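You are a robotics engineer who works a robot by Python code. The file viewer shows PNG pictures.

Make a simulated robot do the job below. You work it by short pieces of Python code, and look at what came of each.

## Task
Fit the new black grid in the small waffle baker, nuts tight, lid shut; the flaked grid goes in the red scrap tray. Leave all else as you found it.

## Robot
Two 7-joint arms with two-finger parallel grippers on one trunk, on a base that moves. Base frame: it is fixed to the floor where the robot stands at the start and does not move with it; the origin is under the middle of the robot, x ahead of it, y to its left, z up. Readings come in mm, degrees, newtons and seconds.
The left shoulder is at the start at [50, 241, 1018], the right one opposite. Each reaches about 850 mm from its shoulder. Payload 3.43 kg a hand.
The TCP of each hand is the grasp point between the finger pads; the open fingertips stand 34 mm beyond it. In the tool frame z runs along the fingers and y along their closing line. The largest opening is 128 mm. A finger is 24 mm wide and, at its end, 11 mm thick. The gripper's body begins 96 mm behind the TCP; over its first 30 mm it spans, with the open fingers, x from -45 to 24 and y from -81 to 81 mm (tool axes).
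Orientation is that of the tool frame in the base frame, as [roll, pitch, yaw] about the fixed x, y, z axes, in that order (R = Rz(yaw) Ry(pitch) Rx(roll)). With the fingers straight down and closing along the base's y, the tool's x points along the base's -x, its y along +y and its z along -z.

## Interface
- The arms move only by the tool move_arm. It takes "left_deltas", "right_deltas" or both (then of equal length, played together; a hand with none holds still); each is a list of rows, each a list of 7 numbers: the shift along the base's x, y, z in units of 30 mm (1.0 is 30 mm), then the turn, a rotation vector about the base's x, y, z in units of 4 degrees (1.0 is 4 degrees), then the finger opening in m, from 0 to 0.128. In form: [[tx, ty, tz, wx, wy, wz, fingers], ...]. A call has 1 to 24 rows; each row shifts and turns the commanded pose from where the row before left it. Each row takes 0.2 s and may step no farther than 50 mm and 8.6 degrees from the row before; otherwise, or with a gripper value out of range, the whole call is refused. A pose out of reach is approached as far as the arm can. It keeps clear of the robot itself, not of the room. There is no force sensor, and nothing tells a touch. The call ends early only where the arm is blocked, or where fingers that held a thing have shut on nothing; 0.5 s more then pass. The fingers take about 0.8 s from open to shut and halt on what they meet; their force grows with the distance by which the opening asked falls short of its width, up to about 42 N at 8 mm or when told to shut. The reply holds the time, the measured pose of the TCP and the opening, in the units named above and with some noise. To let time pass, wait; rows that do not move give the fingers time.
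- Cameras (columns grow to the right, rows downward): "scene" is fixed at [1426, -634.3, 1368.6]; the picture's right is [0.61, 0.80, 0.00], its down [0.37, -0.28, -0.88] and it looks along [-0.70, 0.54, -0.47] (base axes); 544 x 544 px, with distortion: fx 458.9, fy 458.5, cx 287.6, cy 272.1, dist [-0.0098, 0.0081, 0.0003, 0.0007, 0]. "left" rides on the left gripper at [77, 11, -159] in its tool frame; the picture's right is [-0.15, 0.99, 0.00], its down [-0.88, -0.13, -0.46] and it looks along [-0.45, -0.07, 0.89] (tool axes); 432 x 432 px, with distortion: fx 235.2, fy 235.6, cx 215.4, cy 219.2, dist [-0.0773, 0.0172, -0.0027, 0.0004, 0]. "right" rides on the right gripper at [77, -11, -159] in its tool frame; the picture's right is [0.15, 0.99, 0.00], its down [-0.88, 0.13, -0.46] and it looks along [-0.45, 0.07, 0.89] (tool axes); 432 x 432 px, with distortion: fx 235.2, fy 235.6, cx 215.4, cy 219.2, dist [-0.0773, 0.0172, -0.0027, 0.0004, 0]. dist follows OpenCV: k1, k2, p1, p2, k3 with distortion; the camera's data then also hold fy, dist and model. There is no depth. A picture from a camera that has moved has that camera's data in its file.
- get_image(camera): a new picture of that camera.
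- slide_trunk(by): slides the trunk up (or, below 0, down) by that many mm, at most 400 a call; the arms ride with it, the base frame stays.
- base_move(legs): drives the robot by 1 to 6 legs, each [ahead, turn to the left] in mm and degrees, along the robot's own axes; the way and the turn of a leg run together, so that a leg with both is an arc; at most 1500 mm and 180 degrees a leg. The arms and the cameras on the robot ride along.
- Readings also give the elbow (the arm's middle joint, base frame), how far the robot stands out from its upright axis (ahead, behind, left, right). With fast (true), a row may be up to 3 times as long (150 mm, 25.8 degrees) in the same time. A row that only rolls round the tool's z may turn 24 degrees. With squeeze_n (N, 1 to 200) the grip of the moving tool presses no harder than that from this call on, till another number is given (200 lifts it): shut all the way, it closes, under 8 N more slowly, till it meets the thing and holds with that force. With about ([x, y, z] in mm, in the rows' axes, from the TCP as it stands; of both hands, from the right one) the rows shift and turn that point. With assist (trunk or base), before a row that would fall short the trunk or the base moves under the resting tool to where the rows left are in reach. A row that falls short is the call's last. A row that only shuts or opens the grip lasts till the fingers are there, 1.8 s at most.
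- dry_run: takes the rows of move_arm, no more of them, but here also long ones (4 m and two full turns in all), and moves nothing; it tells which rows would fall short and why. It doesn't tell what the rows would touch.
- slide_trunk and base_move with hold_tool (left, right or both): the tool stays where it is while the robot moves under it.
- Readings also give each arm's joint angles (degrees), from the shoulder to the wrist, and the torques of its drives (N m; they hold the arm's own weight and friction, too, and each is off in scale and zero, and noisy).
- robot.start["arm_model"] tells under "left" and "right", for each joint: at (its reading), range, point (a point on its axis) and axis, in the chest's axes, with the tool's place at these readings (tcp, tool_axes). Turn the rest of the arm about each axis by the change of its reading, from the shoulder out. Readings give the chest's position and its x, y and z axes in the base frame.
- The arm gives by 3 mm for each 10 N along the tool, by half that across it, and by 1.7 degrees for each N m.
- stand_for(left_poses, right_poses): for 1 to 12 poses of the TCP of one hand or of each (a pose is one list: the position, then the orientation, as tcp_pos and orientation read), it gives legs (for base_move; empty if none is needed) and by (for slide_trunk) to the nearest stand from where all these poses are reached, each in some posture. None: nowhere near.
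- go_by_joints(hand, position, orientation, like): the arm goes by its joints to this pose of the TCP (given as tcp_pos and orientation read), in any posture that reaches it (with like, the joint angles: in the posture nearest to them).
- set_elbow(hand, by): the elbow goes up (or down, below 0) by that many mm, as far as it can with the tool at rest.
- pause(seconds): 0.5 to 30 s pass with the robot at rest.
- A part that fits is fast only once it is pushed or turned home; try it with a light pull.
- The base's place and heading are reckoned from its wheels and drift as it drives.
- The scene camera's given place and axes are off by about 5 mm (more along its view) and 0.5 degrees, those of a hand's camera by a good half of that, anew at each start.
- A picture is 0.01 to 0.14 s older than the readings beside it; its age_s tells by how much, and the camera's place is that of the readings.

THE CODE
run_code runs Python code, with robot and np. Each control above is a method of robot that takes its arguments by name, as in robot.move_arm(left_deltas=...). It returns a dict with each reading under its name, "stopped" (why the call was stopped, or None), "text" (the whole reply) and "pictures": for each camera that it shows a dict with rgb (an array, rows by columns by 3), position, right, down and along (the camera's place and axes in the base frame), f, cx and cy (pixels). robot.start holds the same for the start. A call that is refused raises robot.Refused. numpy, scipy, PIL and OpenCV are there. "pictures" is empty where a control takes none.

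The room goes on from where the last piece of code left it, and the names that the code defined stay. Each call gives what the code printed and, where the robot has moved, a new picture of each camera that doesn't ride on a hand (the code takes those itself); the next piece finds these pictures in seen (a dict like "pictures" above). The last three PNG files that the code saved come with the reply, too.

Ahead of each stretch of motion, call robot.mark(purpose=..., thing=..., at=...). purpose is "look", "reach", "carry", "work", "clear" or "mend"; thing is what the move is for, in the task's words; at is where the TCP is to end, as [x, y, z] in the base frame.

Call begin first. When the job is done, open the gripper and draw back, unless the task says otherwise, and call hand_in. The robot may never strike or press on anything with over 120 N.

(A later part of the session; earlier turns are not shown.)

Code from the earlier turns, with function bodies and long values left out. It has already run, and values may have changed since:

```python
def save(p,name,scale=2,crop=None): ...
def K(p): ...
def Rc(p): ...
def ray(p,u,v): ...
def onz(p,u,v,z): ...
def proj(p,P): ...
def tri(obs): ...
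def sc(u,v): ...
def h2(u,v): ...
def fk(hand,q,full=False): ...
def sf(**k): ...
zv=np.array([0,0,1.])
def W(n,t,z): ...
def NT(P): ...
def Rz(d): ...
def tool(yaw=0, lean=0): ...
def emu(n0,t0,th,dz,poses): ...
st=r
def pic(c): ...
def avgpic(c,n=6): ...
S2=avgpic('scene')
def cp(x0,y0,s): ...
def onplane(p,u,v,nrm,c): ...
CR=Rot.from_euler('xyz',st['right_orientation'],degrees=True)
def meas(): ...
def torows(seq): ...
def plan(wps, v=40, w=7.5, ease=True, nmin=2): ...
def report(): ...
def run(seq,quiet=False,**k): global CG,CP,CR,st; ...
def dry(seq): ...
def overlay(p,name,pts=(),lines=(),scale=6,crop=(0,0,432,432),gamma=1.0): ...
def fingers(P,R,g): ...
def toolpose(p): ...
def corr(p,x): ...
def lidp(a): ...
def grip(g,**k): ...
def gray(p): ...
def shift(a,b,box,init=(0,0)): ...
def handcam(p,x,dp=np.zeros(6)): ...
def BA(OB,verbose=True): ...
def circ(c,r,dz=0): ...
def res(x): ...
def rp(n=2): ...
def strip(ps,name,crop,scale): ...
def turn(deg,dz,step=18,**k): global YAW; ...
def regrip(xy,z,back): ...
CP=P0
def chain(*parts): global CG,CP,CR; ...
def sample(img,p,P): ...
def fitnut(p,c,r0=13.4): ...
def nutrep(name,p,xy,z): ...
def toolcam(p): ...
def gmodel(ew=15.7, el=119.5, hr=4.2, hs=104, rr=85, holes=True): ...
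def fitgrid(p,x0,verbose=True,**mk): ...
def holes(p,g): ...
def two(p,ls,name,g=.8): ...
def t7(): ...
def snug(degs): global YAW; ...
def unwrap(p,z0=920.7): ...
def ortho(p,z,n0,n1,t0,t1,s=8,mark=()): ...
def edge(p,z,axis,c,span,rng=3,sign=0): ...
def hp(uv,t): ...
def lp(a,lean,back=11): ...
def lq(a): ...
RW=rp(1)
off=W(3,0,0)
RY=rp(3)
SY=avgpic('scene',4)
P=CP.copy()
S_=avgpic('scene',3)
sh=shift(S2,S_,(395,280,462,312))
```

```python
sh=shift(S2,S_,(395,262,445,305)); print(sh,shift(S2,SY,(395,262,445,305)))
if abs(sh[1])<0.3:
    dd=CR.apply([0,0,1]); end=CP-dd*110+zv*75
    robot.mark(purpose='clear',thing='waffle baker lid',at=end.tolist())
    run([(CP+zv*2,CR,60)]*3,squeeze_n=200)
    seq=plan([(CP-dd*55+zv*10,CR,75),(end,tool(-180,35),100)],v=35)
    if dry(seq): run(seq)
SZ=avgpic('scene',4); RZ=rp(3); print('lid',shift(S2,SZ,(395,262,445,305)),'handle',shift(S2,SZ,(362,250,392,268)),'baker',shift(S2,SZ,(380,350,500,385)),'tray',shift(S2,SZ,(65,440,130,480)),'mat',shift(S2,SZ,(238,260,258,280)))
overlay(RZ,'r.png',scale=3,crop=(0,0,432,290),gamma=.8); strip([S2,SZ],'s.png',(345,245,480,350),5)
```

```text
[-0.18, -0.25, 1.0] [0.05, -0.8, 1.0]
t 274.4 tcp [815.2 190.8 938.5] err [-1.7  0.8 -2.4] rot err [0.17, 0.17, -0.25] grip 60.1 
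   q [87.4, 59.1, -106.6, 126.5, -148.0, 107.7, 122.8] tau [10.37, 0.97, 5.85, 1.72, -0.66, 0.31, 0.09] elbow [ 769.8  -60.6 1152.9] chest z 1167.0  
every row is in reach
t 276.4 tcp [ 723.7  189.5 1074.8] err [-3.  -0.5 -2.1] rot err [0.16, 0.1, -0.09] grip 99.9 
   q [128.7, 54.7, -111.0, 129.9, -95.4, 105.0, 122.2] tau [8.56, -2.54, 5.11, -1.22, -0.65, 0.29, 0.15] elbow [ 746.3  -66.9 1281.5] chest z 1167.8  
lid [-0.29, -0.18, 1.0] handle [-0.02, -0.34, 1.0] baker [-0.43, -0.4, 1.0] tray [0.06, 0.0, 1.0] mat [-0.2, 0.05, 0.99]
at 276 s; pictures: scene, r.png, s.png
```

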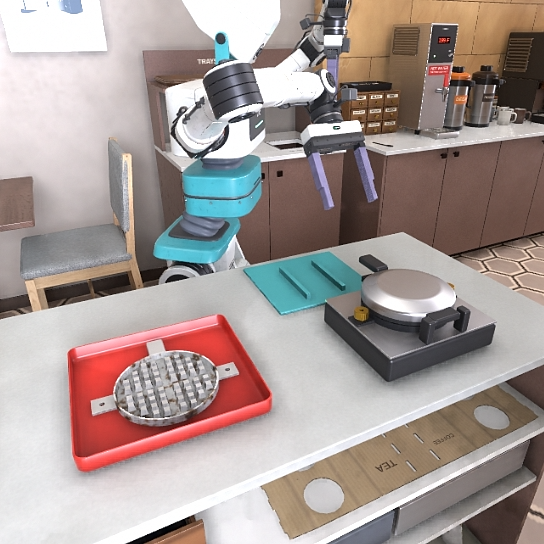

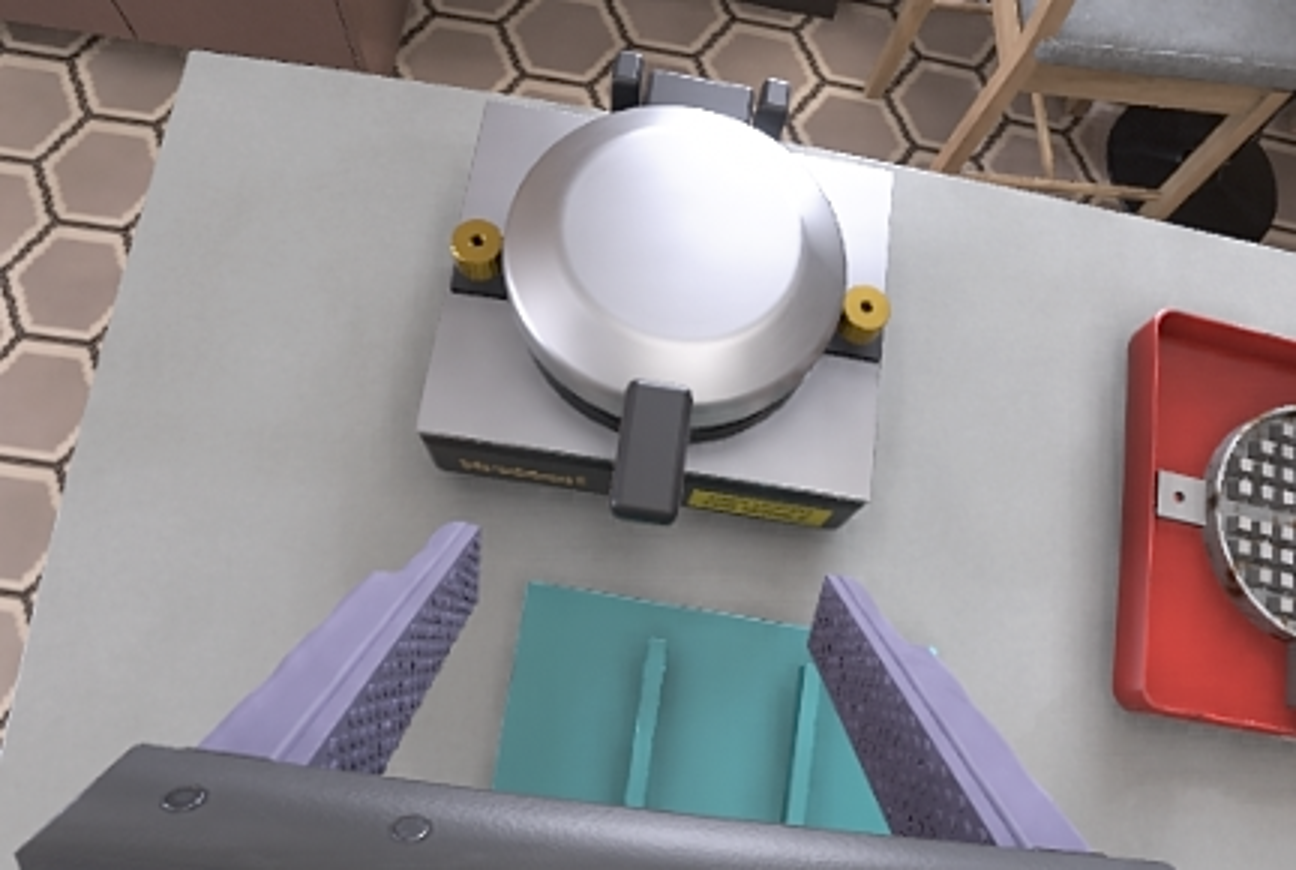

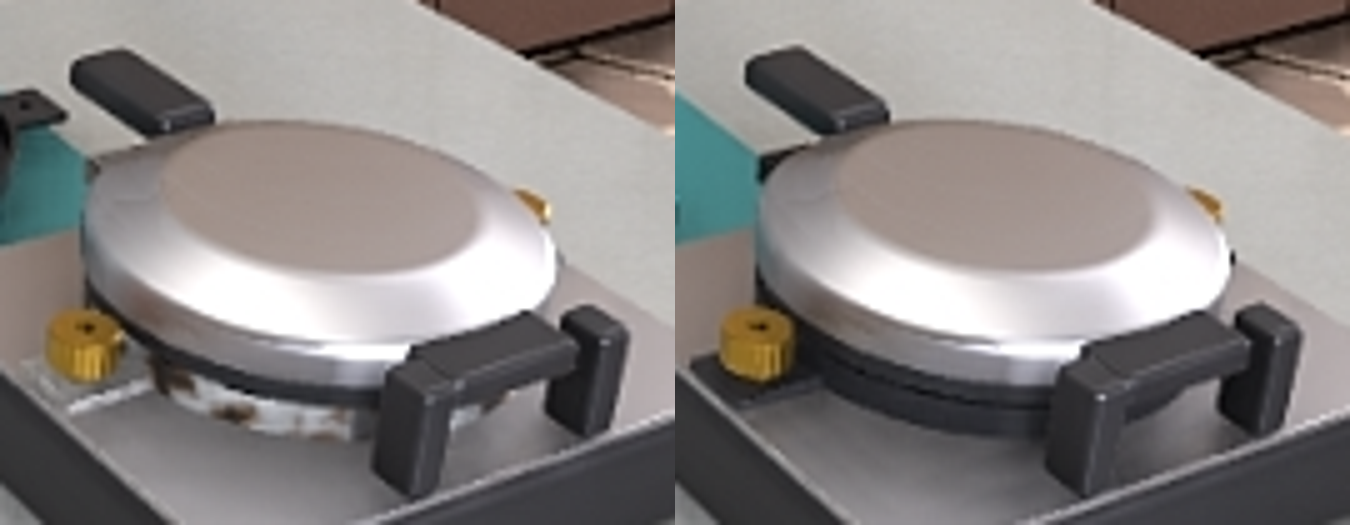

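Request:
hand_in()

```text
Handed in.
```

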